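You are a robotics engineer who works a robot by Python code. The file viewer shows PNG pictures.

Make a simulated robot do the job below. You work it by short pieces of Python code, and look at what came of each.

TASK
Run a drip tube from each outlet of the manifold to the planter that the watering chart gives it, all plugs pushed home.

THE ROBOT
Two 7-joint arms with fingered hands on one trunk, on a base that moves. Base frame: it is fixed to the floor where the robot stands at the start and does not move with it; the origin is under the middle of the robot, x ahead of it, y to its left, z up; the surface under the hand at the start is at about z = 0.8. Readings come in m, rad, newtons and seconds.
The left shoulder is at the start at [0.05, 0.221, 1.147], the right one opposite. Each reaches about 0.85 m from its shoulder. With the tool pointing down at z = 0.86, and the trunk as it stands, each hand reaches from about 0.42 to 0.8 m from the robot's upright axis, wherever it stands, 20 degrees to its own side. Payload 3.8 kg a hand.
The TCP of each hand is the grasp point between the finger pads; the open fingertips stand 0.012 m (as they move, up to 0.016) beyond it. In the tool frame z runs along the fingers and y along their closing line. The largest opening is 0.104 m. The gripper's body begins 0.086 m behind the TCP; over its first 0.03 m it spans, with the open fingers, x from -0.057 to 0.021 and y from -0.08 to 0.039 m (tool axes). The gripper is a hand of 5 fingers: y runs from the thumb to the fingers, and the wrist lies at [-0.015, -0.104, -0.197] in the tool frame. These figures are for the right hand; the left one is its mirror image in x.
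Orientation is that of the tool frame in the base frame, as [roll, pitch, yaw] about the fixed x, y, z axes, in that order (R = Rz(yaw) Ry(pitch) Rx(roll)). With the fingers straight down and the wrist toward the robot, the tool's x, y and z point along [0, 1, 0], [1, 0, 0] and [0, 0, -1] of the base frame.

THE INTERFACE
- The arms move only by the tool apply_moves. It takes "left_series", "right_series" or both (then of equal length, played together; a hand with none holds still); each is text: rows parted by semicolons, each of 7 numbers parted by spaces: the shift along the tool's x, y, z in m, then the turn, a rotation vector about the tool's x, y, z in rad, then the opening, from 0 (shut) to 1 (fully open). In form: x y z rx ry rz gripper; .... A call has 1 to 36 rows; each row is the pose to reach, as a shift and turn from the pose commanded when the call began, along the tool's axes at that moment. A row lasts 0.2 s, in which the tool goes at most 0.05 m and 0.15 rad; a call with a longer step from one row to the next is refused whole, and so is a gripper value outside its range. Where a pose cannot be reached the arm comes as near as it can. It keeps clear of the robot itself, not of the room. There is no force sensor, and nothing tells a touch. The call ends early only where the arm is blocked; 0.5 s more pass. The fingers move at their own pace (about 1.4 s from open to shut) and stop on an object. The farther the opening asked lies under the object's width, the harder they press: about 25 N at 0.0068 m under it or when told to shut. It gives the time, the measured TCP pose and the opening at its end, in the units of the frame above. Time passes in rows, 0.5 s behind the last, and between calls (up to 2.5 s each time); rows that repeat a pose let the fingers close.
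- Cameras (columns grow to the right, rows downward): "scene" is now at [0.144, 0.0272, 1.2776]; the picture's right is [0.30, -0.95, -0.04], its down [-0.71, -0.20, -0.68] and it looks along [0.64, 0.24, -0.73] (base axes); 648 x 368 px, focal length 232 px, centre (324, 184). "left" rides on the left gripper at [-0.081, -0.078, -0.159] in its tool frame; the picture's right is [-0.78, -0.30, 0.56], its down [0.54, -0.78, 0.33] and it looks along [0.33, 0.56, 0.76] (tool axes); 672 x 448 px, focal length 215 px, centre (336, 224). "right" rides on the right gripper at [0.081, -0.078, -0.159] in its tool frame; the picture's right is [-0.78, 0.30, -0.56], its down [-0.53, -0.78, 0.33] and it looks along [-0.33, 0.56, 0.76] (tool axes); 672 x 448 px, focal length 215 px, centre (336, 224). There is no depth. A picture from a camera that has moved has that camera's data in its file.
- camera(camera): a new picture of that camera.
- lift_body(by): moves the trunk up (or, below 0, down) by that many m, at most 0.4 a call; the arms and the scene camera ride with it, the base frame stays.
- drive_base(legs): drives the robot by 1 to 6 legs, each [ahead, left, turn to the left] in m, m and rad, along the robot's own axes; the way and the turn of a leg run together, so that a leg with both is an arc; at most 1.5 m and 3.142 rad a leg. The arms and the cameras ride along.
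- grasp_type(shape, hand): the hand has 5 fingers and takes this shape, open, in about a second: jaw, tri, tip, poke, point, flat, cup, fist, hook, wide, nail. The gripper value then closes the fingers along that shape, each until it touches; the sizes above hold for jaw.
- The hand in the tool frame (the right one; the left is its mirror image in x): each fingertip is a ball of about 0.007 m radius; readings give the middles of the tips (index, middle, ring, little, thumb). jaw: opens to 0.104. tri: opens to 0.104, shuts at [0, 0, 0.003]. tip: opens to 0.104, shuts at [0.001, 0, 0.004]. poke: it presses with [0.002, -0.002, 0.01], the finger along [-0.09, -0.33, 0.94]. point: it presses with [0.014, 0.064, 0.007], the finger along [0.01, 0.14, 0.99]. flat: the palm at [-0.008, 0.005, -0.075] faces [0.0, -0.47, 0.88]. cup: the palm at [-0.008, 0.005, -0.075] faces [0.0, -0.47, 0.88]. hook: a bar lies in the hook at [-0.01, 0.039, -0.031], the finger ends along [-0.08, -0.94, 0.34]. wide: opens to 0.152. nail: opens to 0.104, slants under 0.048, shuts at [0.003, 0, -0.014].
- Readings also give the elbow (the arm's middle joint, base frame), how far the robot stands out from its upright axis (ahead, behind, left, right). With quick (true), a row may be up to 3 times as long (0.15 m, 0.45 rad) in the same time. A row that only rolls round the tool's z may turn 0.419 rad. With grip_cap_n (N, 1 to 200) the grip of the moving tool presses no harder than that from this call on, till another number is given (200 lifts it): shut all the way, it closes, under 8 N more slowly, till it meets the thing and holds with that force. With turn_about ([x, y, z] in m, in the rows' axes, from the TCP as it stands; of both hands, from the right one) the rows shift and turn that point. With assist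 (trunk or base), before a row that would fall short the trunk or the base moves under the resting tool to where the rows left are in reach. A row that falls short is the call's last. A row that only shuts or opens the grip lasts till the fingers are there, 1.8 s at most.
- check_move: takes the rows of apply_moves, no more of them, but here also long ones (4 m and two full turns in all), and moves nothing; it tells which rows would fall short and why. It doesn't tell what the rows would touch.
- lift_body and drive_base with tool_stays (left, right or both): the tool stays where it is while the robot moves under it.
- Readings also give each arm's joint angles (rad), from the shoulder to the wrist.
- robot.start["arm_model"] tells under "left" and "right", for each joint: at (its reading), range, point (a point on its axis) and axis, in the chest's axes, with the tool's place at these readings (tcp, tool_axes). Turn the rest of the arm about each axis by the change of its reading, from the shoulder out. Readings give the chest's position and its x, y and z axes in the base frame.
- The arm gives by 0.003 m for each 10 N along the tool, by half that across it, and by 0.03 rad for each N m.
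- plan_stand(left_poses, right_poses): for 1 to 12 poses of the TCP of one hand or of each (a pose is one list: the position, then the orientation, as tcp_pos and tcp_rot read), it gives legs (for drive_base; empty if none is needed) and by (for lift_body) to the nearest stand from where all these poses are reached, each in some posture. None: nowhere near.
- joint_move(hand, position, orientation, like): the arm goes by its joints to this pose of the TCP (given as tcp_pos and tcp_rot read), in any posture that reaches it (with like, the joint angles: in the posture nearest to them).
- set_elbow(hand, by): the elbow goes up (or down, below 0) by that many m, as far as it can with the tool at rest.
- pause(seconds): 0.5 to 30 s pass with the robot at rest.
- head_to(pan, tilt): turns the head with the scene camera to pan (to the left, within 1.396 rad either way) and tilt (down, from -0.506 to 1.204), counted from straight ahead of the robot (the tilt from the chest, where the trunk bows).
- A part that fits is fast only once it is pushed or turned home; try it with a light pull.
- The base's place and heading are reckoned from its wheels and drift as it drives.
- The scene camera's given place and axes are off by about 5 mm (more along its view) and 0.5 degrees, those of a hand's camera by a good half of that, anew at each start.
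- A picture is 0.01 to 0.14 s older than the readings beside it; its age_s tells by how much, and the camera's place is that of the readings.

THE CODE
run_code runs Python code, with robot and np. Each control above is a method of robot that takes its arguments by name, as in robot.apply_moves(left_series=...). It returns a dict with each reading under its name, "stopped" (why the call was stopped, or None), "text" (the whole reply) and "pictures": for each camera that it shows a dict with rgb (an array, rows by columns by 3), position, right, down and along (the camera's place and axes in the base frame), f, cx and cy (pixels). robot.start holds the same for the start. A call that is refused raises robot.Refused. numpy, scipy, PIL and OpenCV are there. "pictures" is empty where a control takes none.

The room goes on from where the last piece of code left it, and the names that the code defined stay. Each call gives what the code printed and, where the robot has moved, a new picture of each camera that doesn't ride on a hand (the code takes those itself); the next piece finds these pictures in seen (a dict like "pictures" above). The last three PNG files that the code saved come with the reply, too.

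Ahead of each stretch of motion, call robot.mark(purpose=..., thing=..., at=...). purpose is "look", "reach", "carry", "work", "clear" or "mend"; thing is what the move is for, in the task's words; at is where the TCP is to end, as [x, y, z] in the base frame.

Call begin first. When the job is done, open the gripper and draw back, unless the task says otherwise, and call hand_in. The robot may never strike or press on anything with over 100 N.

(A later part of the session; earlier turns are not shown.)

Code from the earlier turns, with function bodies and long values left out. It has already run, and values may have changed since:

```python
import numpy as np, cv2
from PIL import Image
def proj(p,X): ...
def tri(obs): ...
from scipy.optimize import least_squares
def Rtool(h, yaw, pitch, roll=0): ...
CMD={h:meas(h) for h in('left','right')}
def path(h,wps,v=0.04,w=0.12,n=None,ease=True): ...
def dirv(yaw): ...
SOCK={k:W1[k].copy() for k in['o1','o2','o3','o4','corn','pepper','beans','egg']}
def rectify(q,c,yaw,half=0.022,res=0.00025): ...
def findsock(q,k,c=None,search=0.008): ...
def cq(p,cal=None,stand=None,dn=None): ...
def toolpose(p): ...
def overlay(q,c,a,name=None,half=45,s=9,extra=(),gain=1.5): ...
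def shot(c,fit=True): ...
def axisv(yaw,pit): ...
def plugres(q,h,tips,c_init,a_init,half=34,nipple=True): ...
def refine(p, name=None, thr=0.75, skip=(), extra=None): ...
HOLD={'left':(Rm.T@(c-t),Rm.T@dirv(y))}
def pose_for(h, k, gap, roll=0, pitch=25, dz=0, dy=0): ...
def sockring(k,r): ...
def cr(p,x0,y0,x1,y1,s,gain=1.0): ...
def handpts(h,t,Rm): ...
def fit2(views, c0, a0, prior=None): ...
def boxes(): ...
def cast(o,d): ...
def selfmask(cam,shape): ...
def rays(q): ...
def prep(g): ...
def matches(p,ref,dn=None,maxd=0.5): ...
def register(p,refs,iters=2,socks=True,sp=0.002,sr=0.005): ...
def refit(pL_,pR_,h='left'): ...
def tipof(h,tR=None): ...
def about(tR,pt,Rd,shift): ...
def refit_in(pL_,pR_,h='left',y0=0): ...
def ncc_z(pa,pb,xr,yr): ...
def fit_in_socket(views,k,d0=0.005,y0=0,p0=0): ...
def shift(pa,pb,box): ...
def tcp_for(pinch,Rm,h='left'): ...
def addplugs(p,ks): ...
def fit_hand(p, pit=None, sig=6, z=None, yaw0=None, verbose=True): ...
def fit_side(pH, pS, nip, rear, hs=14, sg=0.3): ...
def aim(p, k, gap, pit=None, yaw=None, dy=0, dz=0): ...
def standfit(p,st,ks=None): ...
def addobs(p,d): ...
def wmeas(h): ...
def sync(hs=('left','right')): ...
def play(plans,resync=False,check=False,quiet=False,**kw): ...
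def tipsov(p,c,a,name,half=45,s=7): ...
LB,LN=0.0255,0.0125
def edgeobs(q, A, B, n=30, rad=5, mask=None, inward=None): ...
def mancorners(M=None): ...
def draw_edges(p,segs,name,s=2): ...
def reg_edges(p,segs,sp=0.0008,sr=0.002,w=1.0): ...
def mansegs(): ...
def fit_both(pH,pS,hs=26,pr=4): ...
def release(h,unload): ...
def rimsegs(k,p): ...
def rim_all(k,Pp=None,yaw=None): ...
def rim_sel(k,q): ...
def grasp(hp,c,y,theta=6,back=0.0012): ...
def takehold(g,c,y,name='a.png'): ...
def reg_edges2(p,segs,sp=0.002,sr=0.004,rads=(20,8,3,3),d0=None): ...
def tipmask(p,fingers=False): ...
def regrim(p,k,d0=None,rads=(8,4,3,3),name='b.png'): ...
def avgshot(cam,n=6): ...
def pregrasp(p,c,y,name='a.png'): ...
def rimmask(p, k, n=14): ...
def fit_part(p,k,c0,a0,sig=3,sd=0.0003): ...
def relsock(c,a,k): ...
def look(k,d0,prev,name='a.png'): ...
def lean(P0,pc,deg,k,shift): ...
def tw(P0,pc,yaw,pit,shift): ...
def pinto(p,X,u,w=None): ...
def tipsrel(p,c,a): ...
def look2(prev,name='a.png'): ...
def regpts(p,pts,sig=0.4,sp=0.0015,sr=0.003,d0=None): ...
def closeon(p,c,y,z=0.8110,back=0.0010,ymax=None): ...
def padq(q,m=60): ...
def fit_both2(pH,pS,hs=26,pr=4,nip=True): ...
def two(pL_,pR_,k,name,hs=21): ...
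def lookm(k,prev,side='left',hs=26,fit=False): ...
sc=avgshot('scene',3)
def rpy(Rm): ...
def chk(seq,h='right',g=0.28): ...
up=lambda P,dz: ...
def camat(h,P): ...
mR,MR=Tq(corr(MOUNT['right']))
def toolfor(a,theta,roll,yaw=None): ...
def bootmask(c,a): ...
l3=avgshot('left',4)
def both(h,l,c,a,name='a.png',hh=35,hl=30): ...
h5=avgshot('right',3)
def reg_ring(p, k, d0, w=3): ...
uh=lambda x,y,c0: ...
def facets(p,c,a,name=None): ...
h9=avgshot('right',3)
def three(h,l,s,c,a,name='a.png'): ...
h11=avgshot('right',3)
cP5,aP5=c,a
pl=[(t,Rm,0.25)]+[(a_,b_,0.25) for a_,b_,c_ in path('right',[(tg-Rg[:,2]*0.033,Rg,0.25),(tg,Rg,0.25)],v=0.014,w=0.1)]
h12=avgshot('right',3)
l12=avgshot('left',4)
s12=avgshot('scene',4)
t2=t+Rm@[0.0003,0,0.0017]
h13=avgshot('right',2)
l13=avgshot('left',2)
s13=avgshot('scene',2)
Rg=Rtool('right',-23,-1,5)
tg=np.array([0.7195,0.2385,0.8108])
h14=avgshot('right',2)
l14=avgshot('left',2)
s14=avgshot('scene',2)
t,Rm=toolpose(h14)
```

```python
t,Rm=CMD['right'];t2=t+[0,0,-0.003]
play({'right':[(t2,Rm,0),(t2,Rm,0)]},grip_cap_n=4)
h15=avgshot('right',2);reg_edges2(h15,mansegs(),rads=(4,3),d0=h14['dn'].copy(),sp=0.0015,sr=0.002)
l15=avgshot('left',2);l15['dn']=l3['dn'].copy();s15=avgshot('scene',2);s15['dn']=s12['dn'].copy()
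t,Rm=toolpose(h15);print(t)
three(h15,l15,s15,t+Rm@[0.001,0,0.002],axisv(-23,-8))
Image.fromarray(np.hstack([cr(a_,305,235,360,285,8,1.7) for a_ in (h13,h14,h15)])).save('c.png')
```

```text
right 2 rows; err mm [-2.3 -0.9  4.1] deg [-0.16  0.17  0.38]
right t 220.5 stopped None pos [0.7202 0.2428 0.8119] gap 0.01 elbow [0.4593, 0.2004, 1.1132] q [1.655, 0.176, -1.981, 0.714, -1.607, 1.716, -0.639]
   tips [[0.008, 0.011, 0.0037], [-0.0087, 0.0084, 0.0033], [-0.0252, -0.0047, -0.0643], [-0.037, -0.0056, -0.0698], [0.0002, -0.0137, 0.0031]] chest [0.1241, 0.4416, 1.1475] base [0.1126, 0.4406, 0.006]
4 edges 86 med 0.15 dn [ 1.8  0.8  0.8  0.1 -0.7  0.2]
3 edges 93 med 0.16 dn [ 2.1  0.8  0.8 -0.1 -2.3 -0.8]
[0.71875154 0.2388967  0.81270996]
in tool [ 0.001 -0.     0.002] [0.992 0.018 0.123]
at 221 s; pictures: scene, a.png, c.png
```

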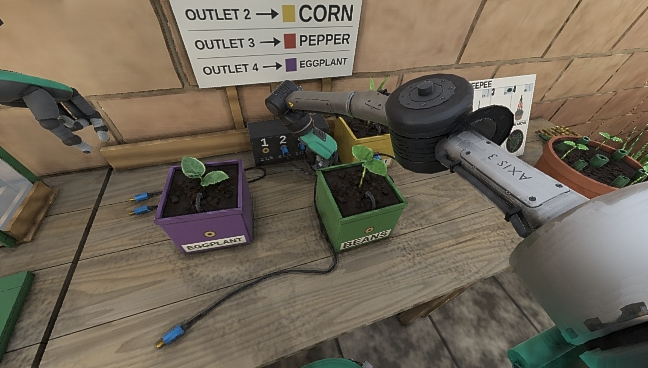

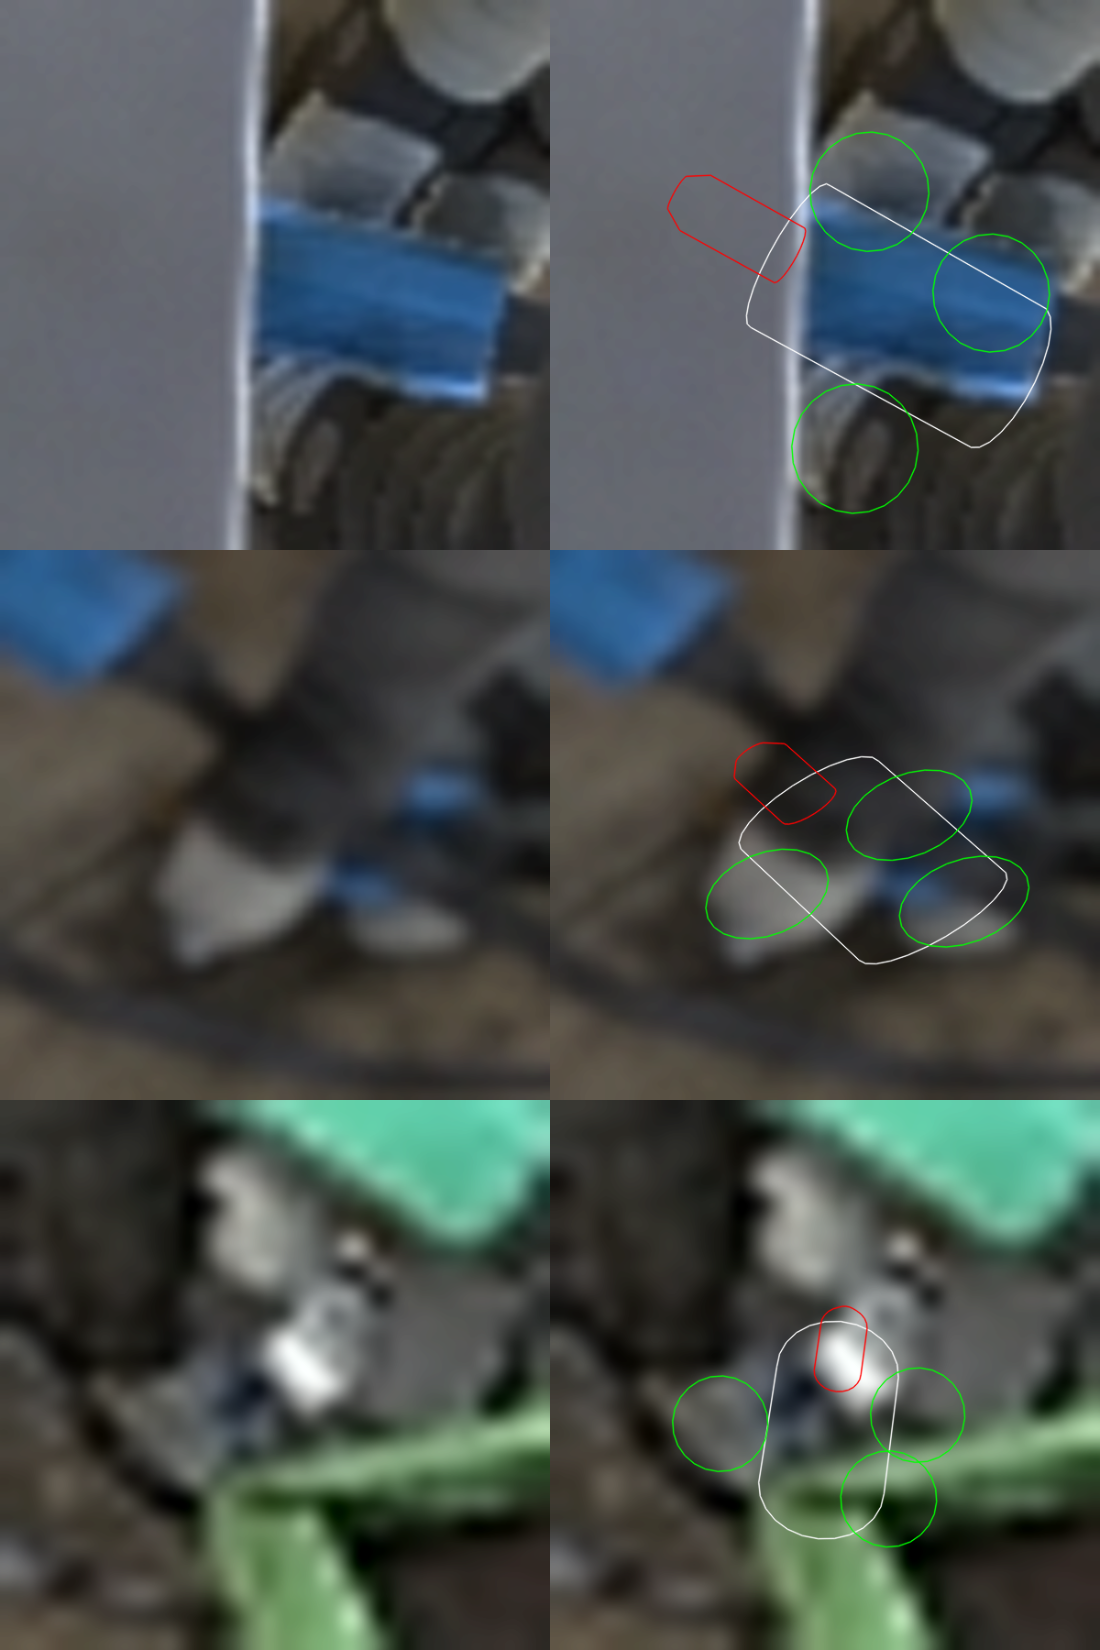

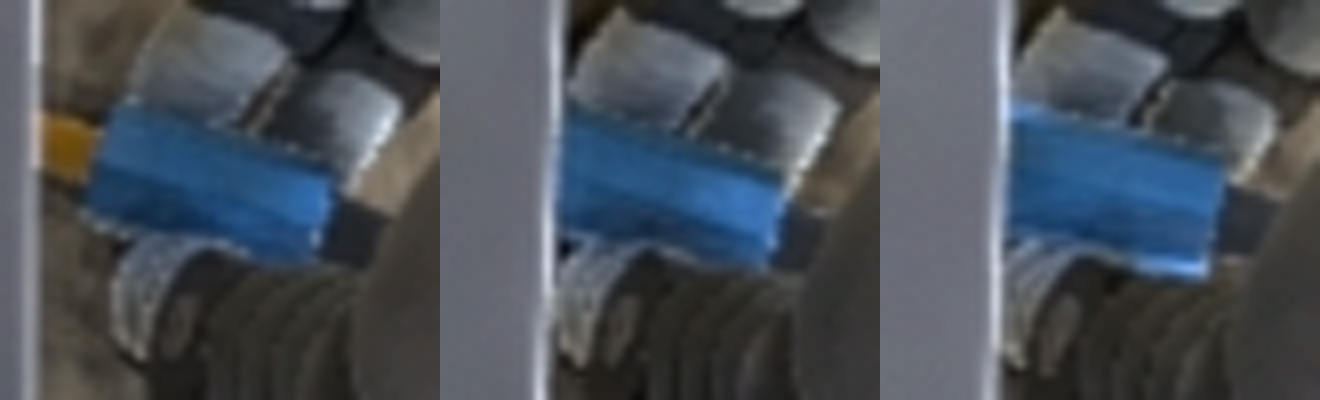

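```python
t,Rm=toolpose(h15)
HOLD['right']=(np.array([0.003,-0.0015,-0.002]),np.array([0.85,0.0,0.527]))
P4=pose_for('right','o4',0.012,roll=0,pitch=31);print(P4[0],P4[0]+P4[1]@[-0.057,0,-0.116])
CMD['right']=(t+[0.0015,0,-0.004],CMD['right'][1])
robot.mark(purpose="carry",thing="plug of the front tube to outlet 4",at=list(P4[0]))
pl=path('right',[(t+[0.003,-0.002,0.018],Rtool('right',-20,3,4),0),(P4[0],P4[1],0)],v=0.014,w=0.13)
play({'right':pl},check=True)
h16=shot('right');l16=shot('left');h16b=shot('right')
reg_edges2(h16,mansegs(),rads=(10,6,3),d0=h5['dn'].copy(),sp=0.0015,sr=0.002);l16['dn']=l3['dn'].copy()
two(h16,l16,'o4','a.png',hs=30)
h16c=shot('right')
Image.fromarray(np.hstack([cr(a_,295,230,360,285,7,1.7) for a_ in (h16,h16b,h16c)])).save('c.png')
```

```text
[0.73934483 0.22528282 0.85192157] [0.62977526 0.22528282 0.92047455]
right 9 rows; err mm [ 0.8 -2.3  0.2] deg [0.27 0.17 0.15]
right t 223.2 stopped None pos [0.7432 0.2281 0.8521] gap 0.0057 elbow [0.4388, 0.1172, 1.1778] q [1.89, 0.457, -2.203, 1.52, -2.122, 1.438, -0.15]
   tips [[0.0097, 0.0103, 0.0035], [-0.0087, 0.0071, 0.003], [-0.0248, -0.0061, -0.0624], [-0.0361, -0.0068, -0.068], [-0.0001, -0.0099, 0.0023]] chest [0.1258, 0.441, 1.1498] base [0.1126, 0.4406, 0.006]
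10 edges 142 med 0.22 dn [-0.9 -0.8  2.8  1.4  0.2  0.1]
6 edges 139 med 0.21 dn [-0.7 -0.7  2.4  1.1  0.1  0.1]
3 edges 138 med 0.21 dn [-0.5 -0.7  2.2  1.1 -0.   0.2]
tip rel socket mm: along -9.6 left -1.8 up -1.6 yaw -0.0 pitch 0.0
at 223 s; pictures: scene, a.png, c.png
```

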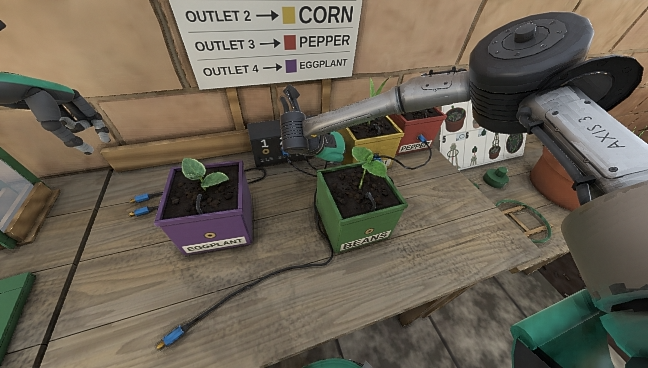

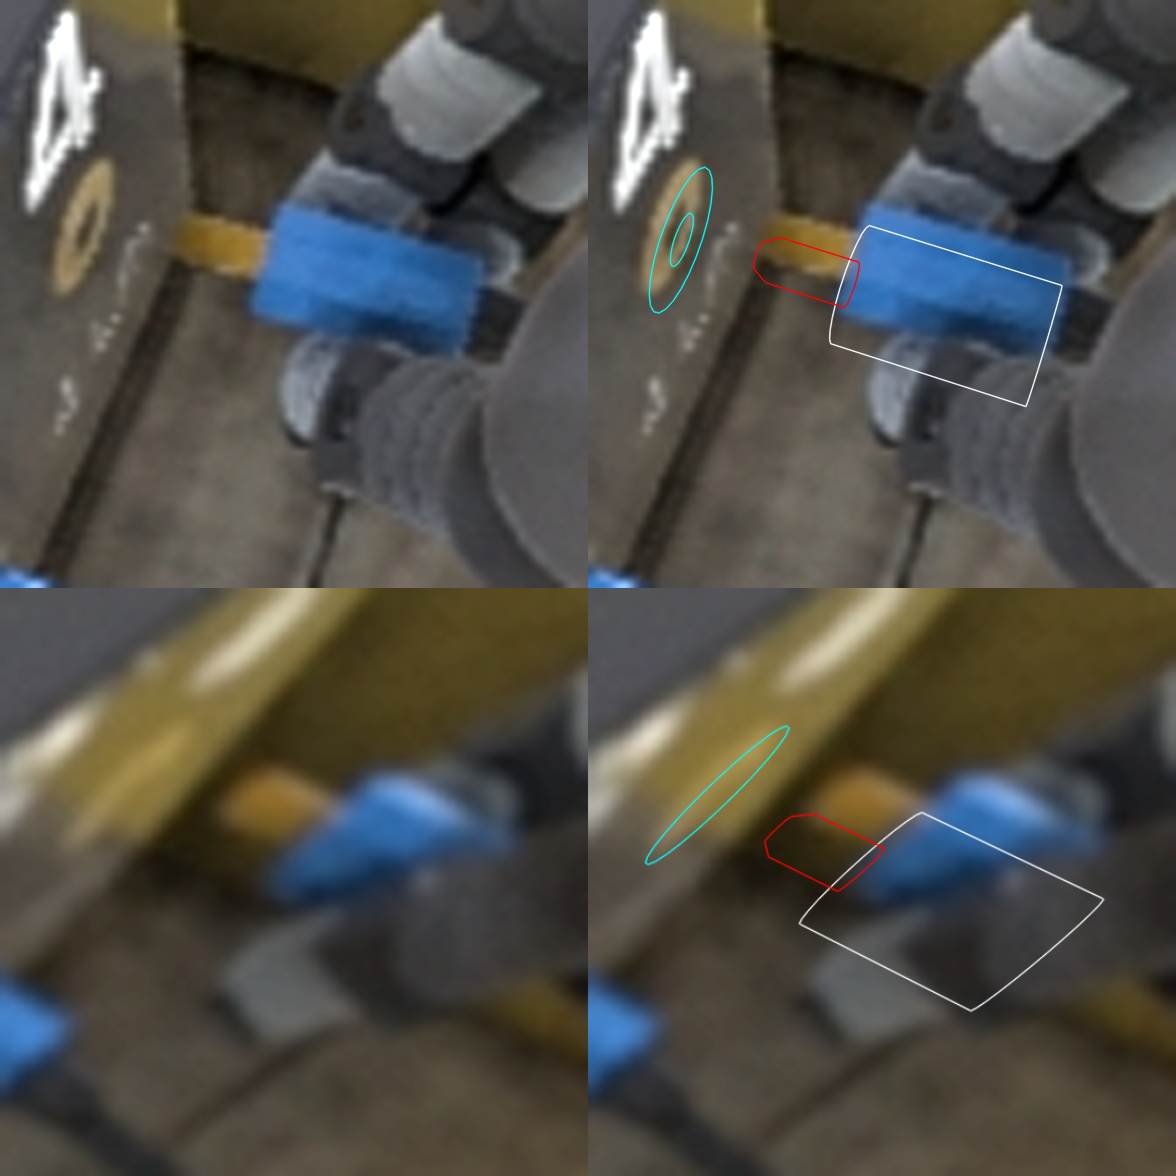

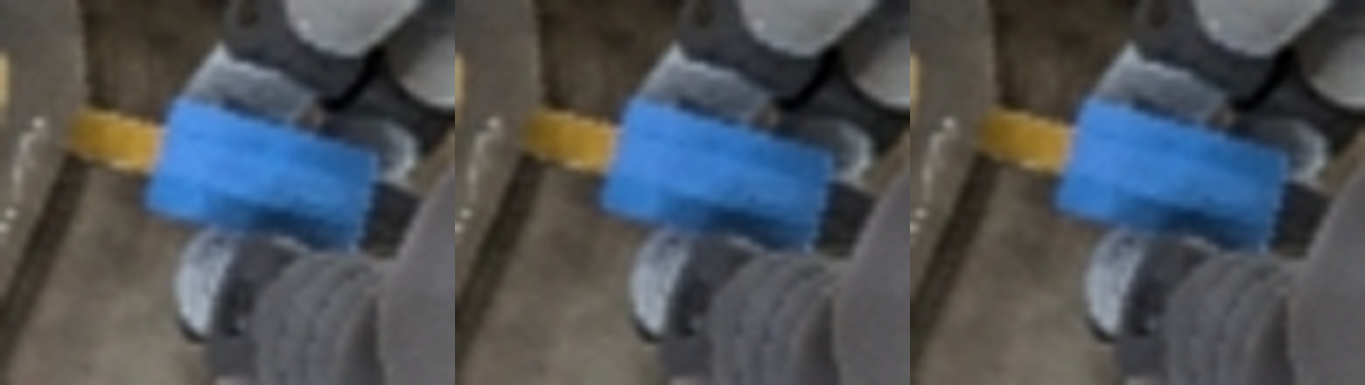

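```python
h16=avgshot('right',4);reg_edges2(h16,mansegs(),rads=(6,3),d0=h16b.get('dn',h5['dn']).copy(),sp=0.0015,sr=0.002)
l16=avgshot('left',5);l16['dn']=l3['dn'].copy();reg_edges2(l16,mansegs(),rads=(4,3),d0=l3['dn'].copy(),sp=0.0015,sr=0.003)
qh,ql=cq(h16),cq(l16)
ims=[]
for k in ('o2','o3'):
    c=SOCK[k]-dirv(0)*LB/2
    ims.append(np.hstack([overlay(qh,c,dirv(0),half=30,s=5,extra=[(sockring(k,0.0096),(0,255,255))]),overlay(ql,c,dirv(0),half=25,s=6,extra=[(sockring(k,0.0096),(0,255,255))])]))
k='o4';c=SOCK[k]-dirv(0)*LB/2
ims.append(np.hstack([overlay(qh,c,dirv(0),half=30,s=5,extra=[(sockring(k,0.0096),(0,255,255))]),overlay(ql,c,dirv(0),half=25,s=6,extra=[(sockring(k,0.0096),(0,255,255))])]))
Image.fromarray(np.vstack(ims)).save('b.png')
o=findsock(qh,'o4');print(o[0],proj(qh,SOCK['o4']),o[1])
o1_=findsock(qh,'o1');print(None if o1_ is None else (o1_[0],proj(qh,SOCK['o1']),o1_[1]))
X,e=tri([(qh,*o[0]),(cq(sc),*sc['obs']['o4'])]);print('o4 hand+scene',X-SOCK['o4'],e)
t,Rm=toolpose(h16);c0=t+Rm@[0.003,-0.0005,-0.005];a0=axisv(0,0);mk=tipmask(h16)
c2,a2,cost=fit2([(qh,'right',mk+bootmask(c0,a0),34,True),(padq(ql),'left',[(X_,r*1.0) for X_,r in mk[1:5]],26,True)],c0,a0)
HOLD['right']=(Rm.T@(c2-t),Rm.T@a2);print(HOLD['right'],cost)
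two(h16,l16,'o4','a.png',hs=30)
```

```text
6 edges 141 med 0.21 dn [-0.8 -0.7  2.6  1.4  0.   0. ]
3 edges 139 med 0.18 dn [-0.5 -0.6  2.2  1.3 -0.1  0.1]
4 edges 204 med 0.50 dn [ 4.4 -1.2  1.7  0.2 -5.2  0.4]
3 edges 211 med 0.43 dn [ 4.5 -0.9  0.8  0.1 -6.7  0.8]
[292.17486561 247.46557935] [293.37532218 249.21554786] 0.9126217365264893
None
o4 hand+scene [ 0.00208547 -0.00144122 -0.00145458] [array([-0.2,  0.5]), array([ 0.1, -0.1])]
(array([ 0.00524439,  0.00047841, -0.00588222]), array([ 0.88680481, -0.06157119,  0.45802426])) 84.33723746206198
tip rel socket mm: along -9.9 left -2.3 up 4.9 yaw 3.5 pitch 4.5
at 223 s; pictures: b.png, a.png
```

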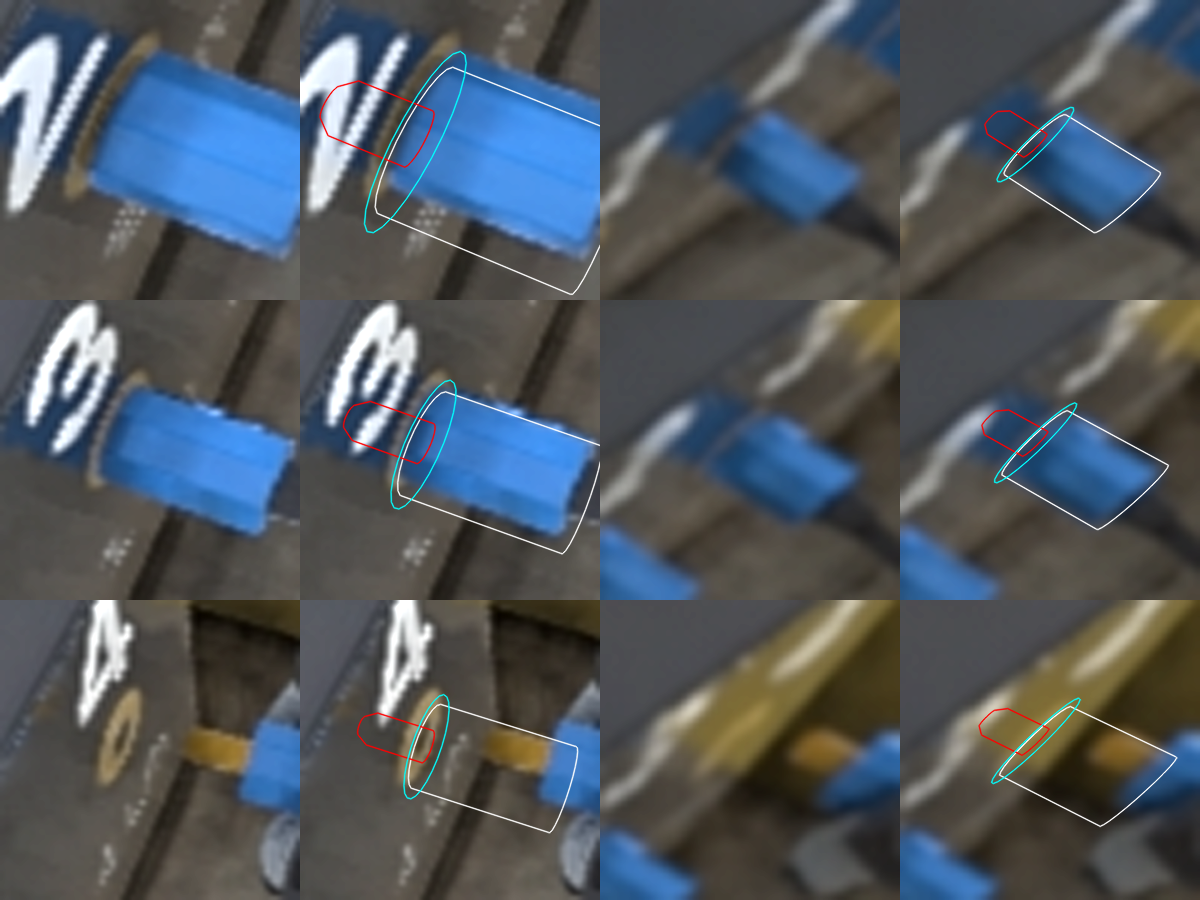

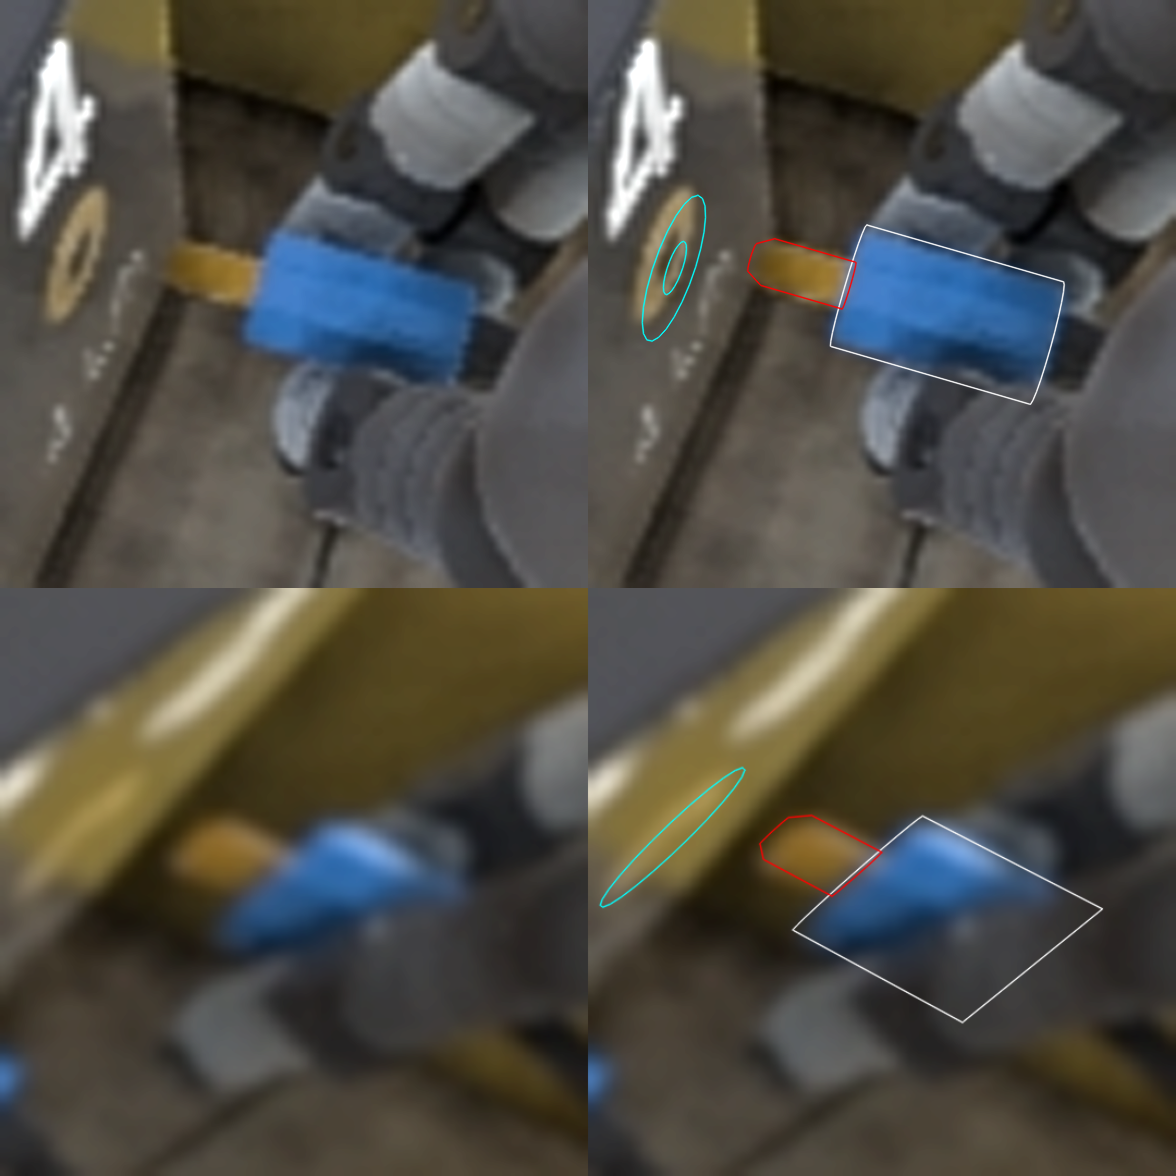

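```python
offs={'o2':(-0.8,-5.4),'o3':(-0.9,-2.9)}
pts=[(SOCK[k],proj(qh,SOCK[k])+offs[k]) for k in offs]+[(SOCK['o4'],o[0])]
d_e=h16['dn'].copy()
regpts(h16,pts,sig=0.4,d0=np.zeros(6));qh=cq(h16)
print('tcp',toolpose(h16)[0],wmeas('right')[0])
# left picture: pin on the two seated plugs
def seated_off(q,h,k,half):
    c=SOCK[k]-dirv(0)*LB/2;a=dirv(0);f=plugres(padq(q),h,bootmask(c,a)+[(SOCK[k]+a*s,0.008) for s in (0.006,0.012,0.018)],c,a,half=half,nipple=False)
    v=c-q['position'];v/=np.linalg.norm(v);e1=np.cross(v,a);e1/=np.linalg.norm(e1);e2=np.cross(v,e1)
    so=least_squares(lambda x:f(c+x[0]*e1+x[1]*e2,a),[0,0],x_scale=0.001);X=c+so.x[0]*e1+so.x[1]*e2
    return c,proj(q,X),(so.x*1000).round(2)
pp=[seated_off(ql,'left',k,16) for k in ('o2','o3')];print(pp)
print([seated_off(qh,'right',k,40)[2] for k in ('o2','o3')])
regpts(l16,[(a_,b_) for a_,b_,c_ in pp],sig=0.3,d0=l16['dn'].copy());ql=cq(l16)
t,Rm=toolpose(h16);c0=t+Rm@HOLD['right'][0];a0=Rm@HOLD['right'][1];mk=tipmask(h16)
c2,a2,cost=fit2([(qh,'right',mk+bootmask(c0,a0),34,True),(padq(ql),'left',[(X_,r*1.0) for X_,r in mk[1:5]],26,True)],c0,a0)
HOLD['right']=(Rm.T@(c2-t),Rm.T@a2);print(HOLD['right'],cost)
two(h16,l16,'o4','a.png',hs=30)
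```

```text
dn [ 1.1  0.4 -0.5  0.1 -0.  -1.4] [ 0.21  0.17 -0.17 -0.13 -0.04 -0.07]
tcp [0.73950407 0.22544744 0.85201205] [0.74019083 0.22295622 0.8521    ]
[(array([0.76504937, 0.32645857, 0.85512068]), array([535.33037029, 118.31149972]), array([1.36, 0.78])), (array([0.76519152, 0.27660404, 0.85514812]), array([561.430576  ,  99.00420229]), array([ 0.32, -0.24]))]
[array([0.29, 1.69]), array([-0.28,  0.81])]
dn [ 3.2 -0.2  0.8  0.7 -6.5  1.6] [-0.69  0.16  0.61 -0.12]
(array([ 0.00505805,  0.00132191, -0.00400025]), array([ 0.88529149, -0.06002597,  0.46114625])) 85.42026625705067
tip rel socket mm: along -11.3 left -1.1 up 4.7 yaw 3.5 pitch 4.2
at 223 s; pictures: a.png
```

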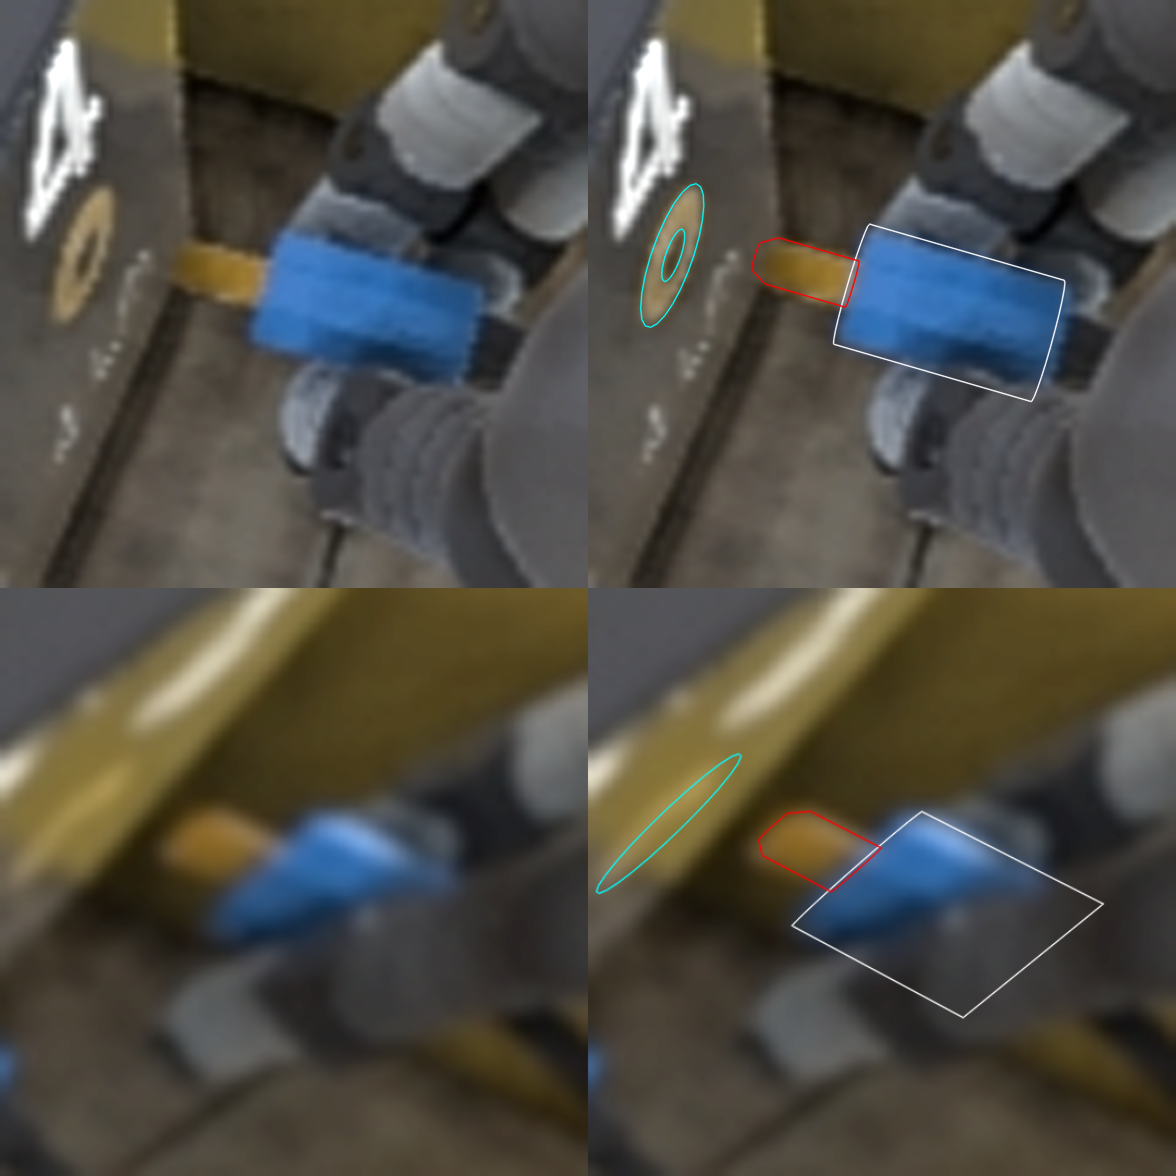

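```python
CMD['right']=toolpose(h16)
P=aim(h16,'o4',0.004,0,0)
play({'right':path('right',[(P[0],P[1],0)],v=0.004,w=0.04)},check=True)
def look4(prev,fit=True):
    p=avgshot('right',2);p=avgshot('right',3);p['dn']=prev['dn'].copy();q=cq(p)
    pts=[]
    for k in ('o2','o3'):
        # follow the seated plugs from the registered picture h16
        q0=cq(h16);X=SOCK[k]-dirv(0)*0.004
        A,_,_,n,res=rectify(q0,X,0,half=0.001) if False else (None,)*5
        g=lambda qq,hf:cv2.remap(qq['rgb'].astype('f4'),*[(np.array([[proj(qq,SOCK[k]+[dx,dy,0]) for dx in np.arange(-0.028-hf,0.004+hf,0.00025)] for dy in np.arange(-0.012-hf,0.012+hf,0.00025)])[...,i]-0.5).astype('f4') for i in (0,1)],cv2.INTER_CUBIC)
        bl=lambda im:np.clip((im[...,2]-im[...,0])/(im[...,2]+20),0,0.45)
        s=cv2.matchTemplate(bl(g(q,0.004)),bl(g(q0,0.0)),cv2.TM_CCOEFF_NORMED);i,j=np.unravel_index(s.argmax(),s.shape)
        pts.append((SOCK[k],proj(q,SOCK[k]+[(j-16)*0.00025,(i-16)*0.00025,0])))
    o=findsock(q,'o4')
    if o is not None and o[1]>0.88: pts.append((SOCK['o4'],o[0]))
    regpts(p,pts,sig=0.5,d0=prev['dn'].copy())
    l=avgshot('left',4);l['dn']=l16['dn'].copy();pp=[seated_off(cq(l),'left',k,16) for k in ('o2','o3')];regpts(l,[(a_,b_) for a_,b_,c_ in pp],sig=0.3,d0=l16['dn'].copy())
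    if fit:
        t,Rm=toolpose(p);c0=t+Rm@HOLD['right'][0];a0=Rm@HOLD['right'][1];mk=tipmask(p)
        c2,a2,cost=fit2([(cq(p),'right',mk+bootmask(c0,a0),34,fit==1),(padq(cq(l)),'left',[(X_,r*1.0) for X_,r in mk[1:5]],26,False)],c0,a0,prior=lambda x:np.array([(x[4]-np.degrees(np.arcsin(a0[2])))/2]))
        HOLD['right']=(Rm.T@(c2-t),Rm.T@a2);print(HOLD['right'],cost)
    two(p,l,'o4','a.png',hs=30);Image.fromarray(np.hstack([cr(a_,295,230,360,285,10,1.7) for a_ in (prev,p)])).save('c.png');print('tcp',toolpose(p)[0].round(4),'cmd',CMD['right'][0].round(4))
    return p,l
h17,l17=look4(h16,fit=False)
```

```text
right 5 rows; err mm [-0.7 -1.4 -2. ] deg [-0.04  0.19 -0.03]
right t 224.5 stopped None pos [0.7486 0.232  0.8473] gap 0.0057 elbow [0.4482, 0.1352, 1.1665] q [1.857, 0.393, -2.168, 1.384, -2.023, 1.477, -0.236]
   tips [[0.0097, 0.0103, 0.0035], [-0.0087, 0.0071, 0.003], [-0.0253, -0.0062, -0.0616], [-0.0366, -0.0069, -0.0674], [-0.0001, -0.0099, 0.0023]] chest [0.1258, 0.4409, 1.1498] base [0.1126, 0.4406, 0.006]
dn [ 0.9  0.3  0.   0.2  0.2 -1. ] [-0.11 -0.14  0.12  0.16]
dn [ 2.4  0.1  0.6  1.3 -5.9  1.5] [-0.39  0.28  0.34 -0.25]
tip rel socket mm: along -4.0 left 0.2 up -0.5 yaw 0.0 pitch -0.2
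tcp [0.7463 0.2285 0.8489] cmd [0.7463 0.2283 0.8493]
at 224 s; pictures: scene, a.png, c.png
```

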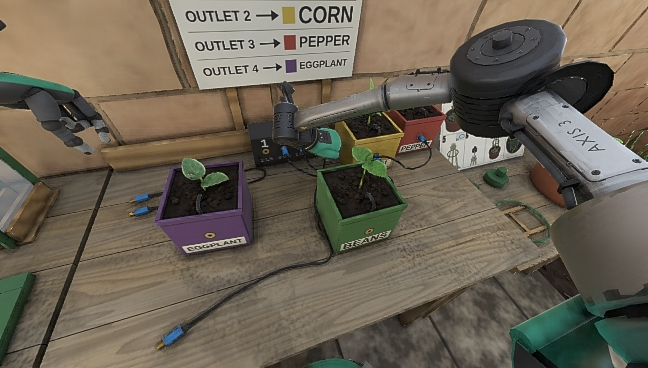

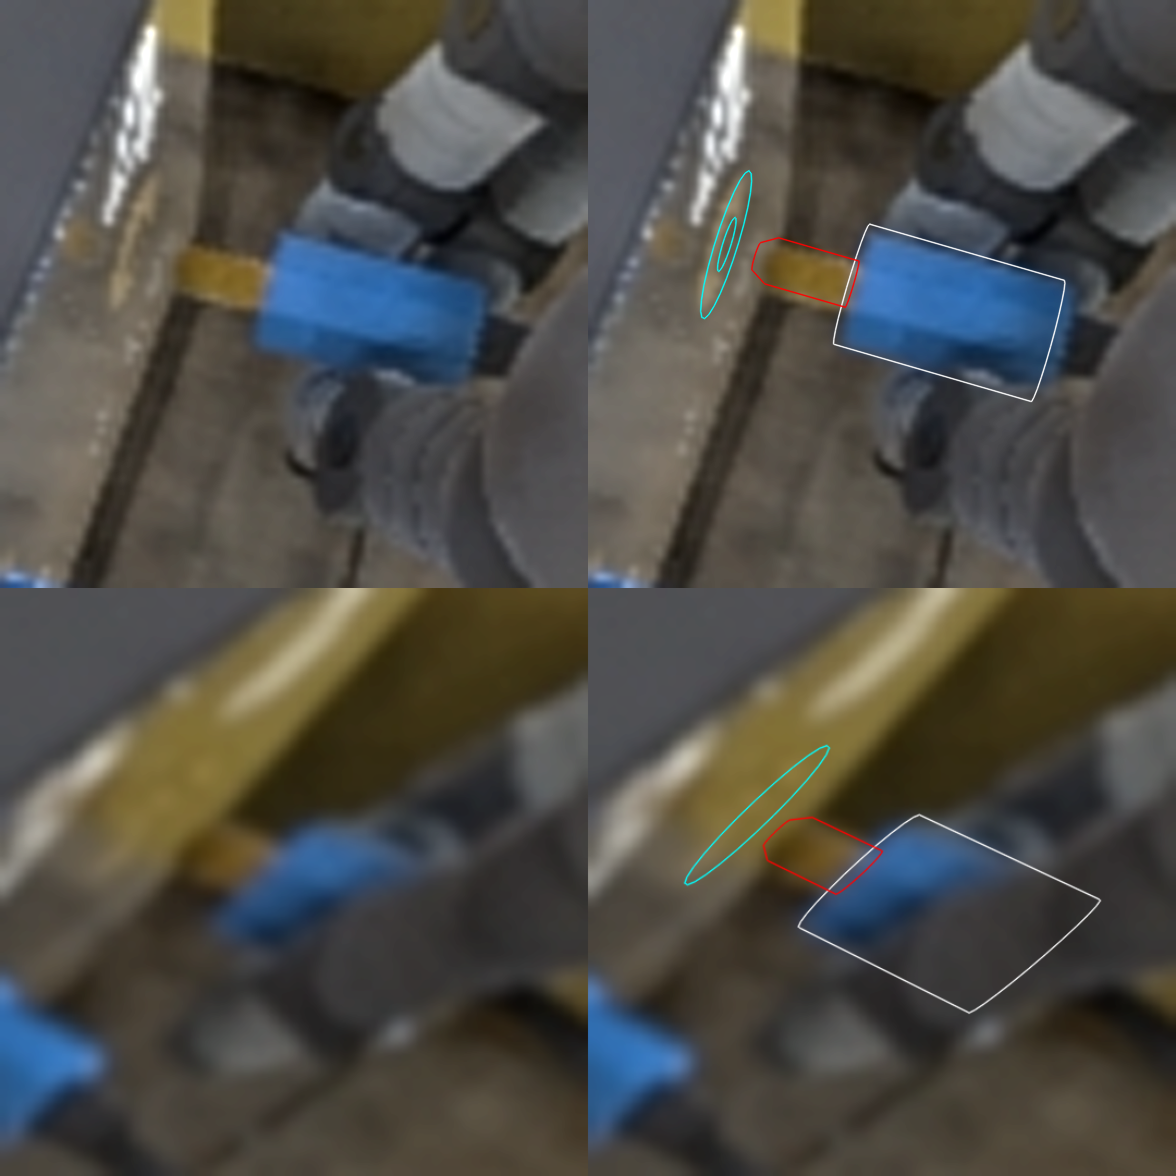

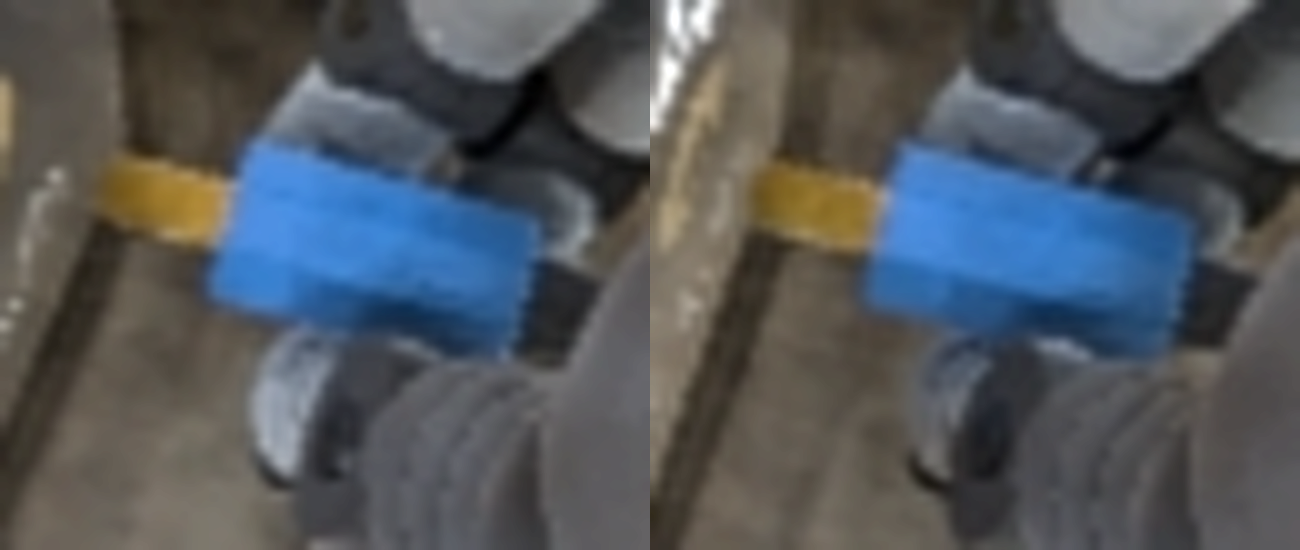

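```python
robot.mark(purpose="work",thing="plug of the front tube into outlet 4",at=[0.762,0.2283,0.850])
t,Rm=CMD['right']
play({'right':[(t+[0.002,-0.0002,0.0012],Rm,0),(t+[0.005,-0.0003,0.0012],Rm,0),(t+[0.008,-0.0003,0.001],Rm,0),(t+[0.0105,-0.0003,0.001],Rm,0)]})
h18,l18=look4(h17,fit=False)
```

```text
right 4 rows; err mm [-0.5 -1.6 -0.4] deg [-0.04  0.19 -0.03]
right t 225.8 stopped None pos [0.7593 0.2315 0.8499] gap 0.003 elbow [0.4495, 0.1396, 1.1653] q [1.845, 0.374, -2.162, 1.33, -2.018, 1.464, -0.265]
   tips [[0.0078, 0.0077, 0.0031], [-0.0091, 0.006, 0.003], [-0.0253, -0.0062, -0.0616], [-0.0366, -0.0069, -0.0674], [-0.0004, -0.0072, 0.0025]] chest [0.1258, 0.4409, 1.1498] base [0.1126, 0.4406, 0.006]
dn [ 0.2  0.8 -1.1 -0.6 -0.2 -0.5] [-0.2   0.06  0.18 -0.03]
dn [ 2.2  0.2  0.5  1.5 -5.6  2.1] [-0.59  0.2   0.53 -0.17]
tip rel socket mm: along 6.3 left 0.0 up 0.2 yaw -0.0 pitch -0.2
tcp [0.7566 0.2283 0.8496] cmd [0.7568 0.228  0.8503]
at 226 s; pictures: scene, a.png, c.png
```

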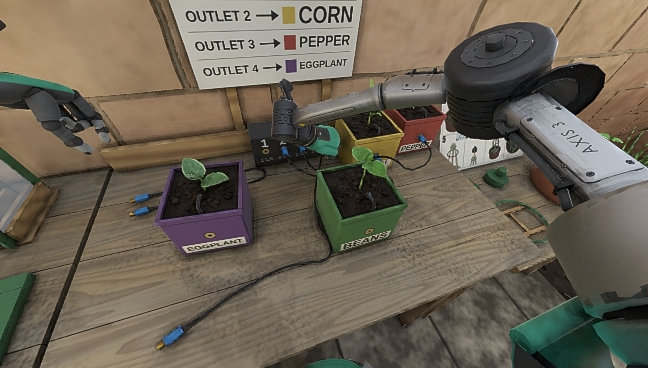

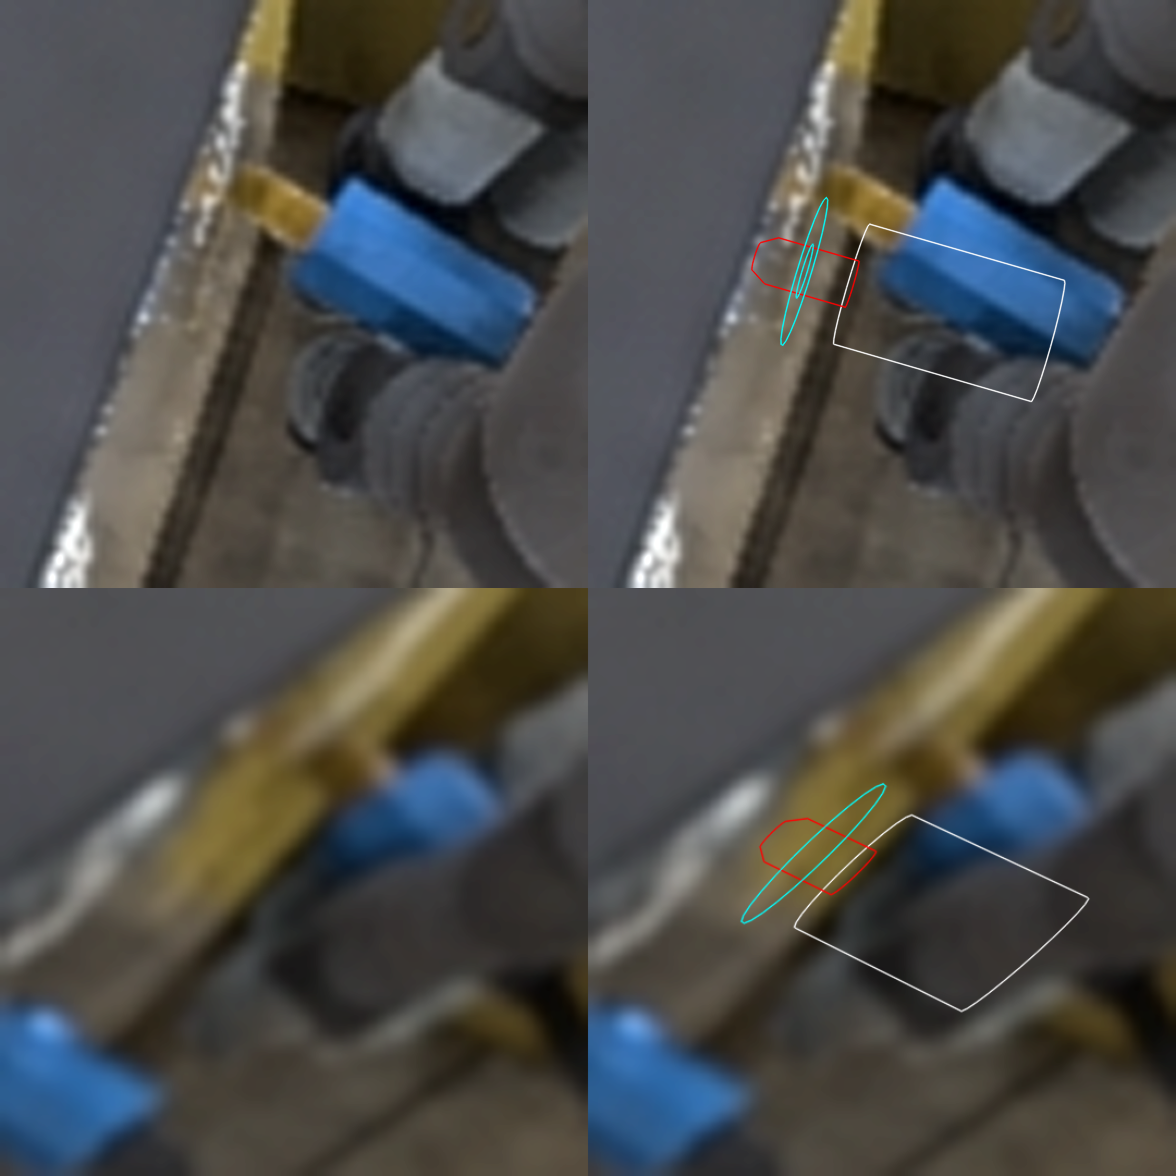

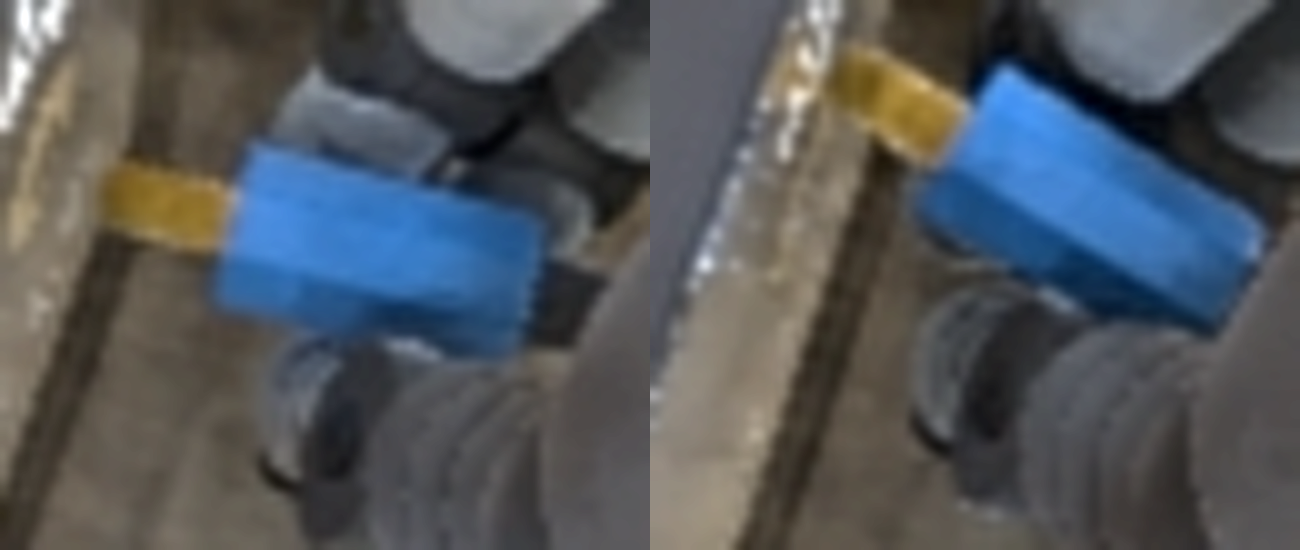

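```python
qh,ql=cq(h18),cq(l18)
t,Rm=toolpose(h18);c=t+Rm@HOLD['right'][0];a=Rm@HOLD['right'][1]
o_h=(proj(qh,c+a*0.008)-42).astype(int);o_l=(proj(ql,c+a*0.008)-30).astype(int)
T_,e=tri([(qh,o_h[0]+237/7,o_h[1]+185/7),(ql,o_l[0]+305/9.8,o_l[1]+(765-588)/9.8)]);print('tip',T_.round(4),e,(T_-SOCK['o4']).round(4))
a0=axisv(-8,15);c0=T_-a0*(LB/2+LN+0.001);mk=tipmask(h18)
mk2=mk+[(t+Rm@[-0.012,-0.025,-0.04],0.02)]
c2,a2,cost=fit2([(qh,'right',mk,34,True),(padq(ql),'left',[(X,r*1.0) for X,r in mk[1:5]],26,False)],c0,a0,prior=lambda x:(x[:3]+axisv(x[3],x[4])*(LB/2+LN+0.001)-T_)/0.0005)
print(c2.round(4),'yaw',np.degrees(np.arctan2(a2[1],a2[0])),'pitch',np.degrees(np.arcsin(a2[2])),cost)
both(h18,l18,c2,a2)
```

```text
tip [0.7788 0.2194 0.8643] [array([-0.6, -0. ]), array([0.4, 0.1])] [ 0.0007 -0.0074  0.0091]
[0.7541 0.2266 0.866 ] yaw -17.34601704087893 pitch -2.1993070659373237 138.1343329473192
in tool [ 0.0054  0.0019 -0.0156] [0.844 0.24  0.48 ]
at 226 s; pictures: a.png
```

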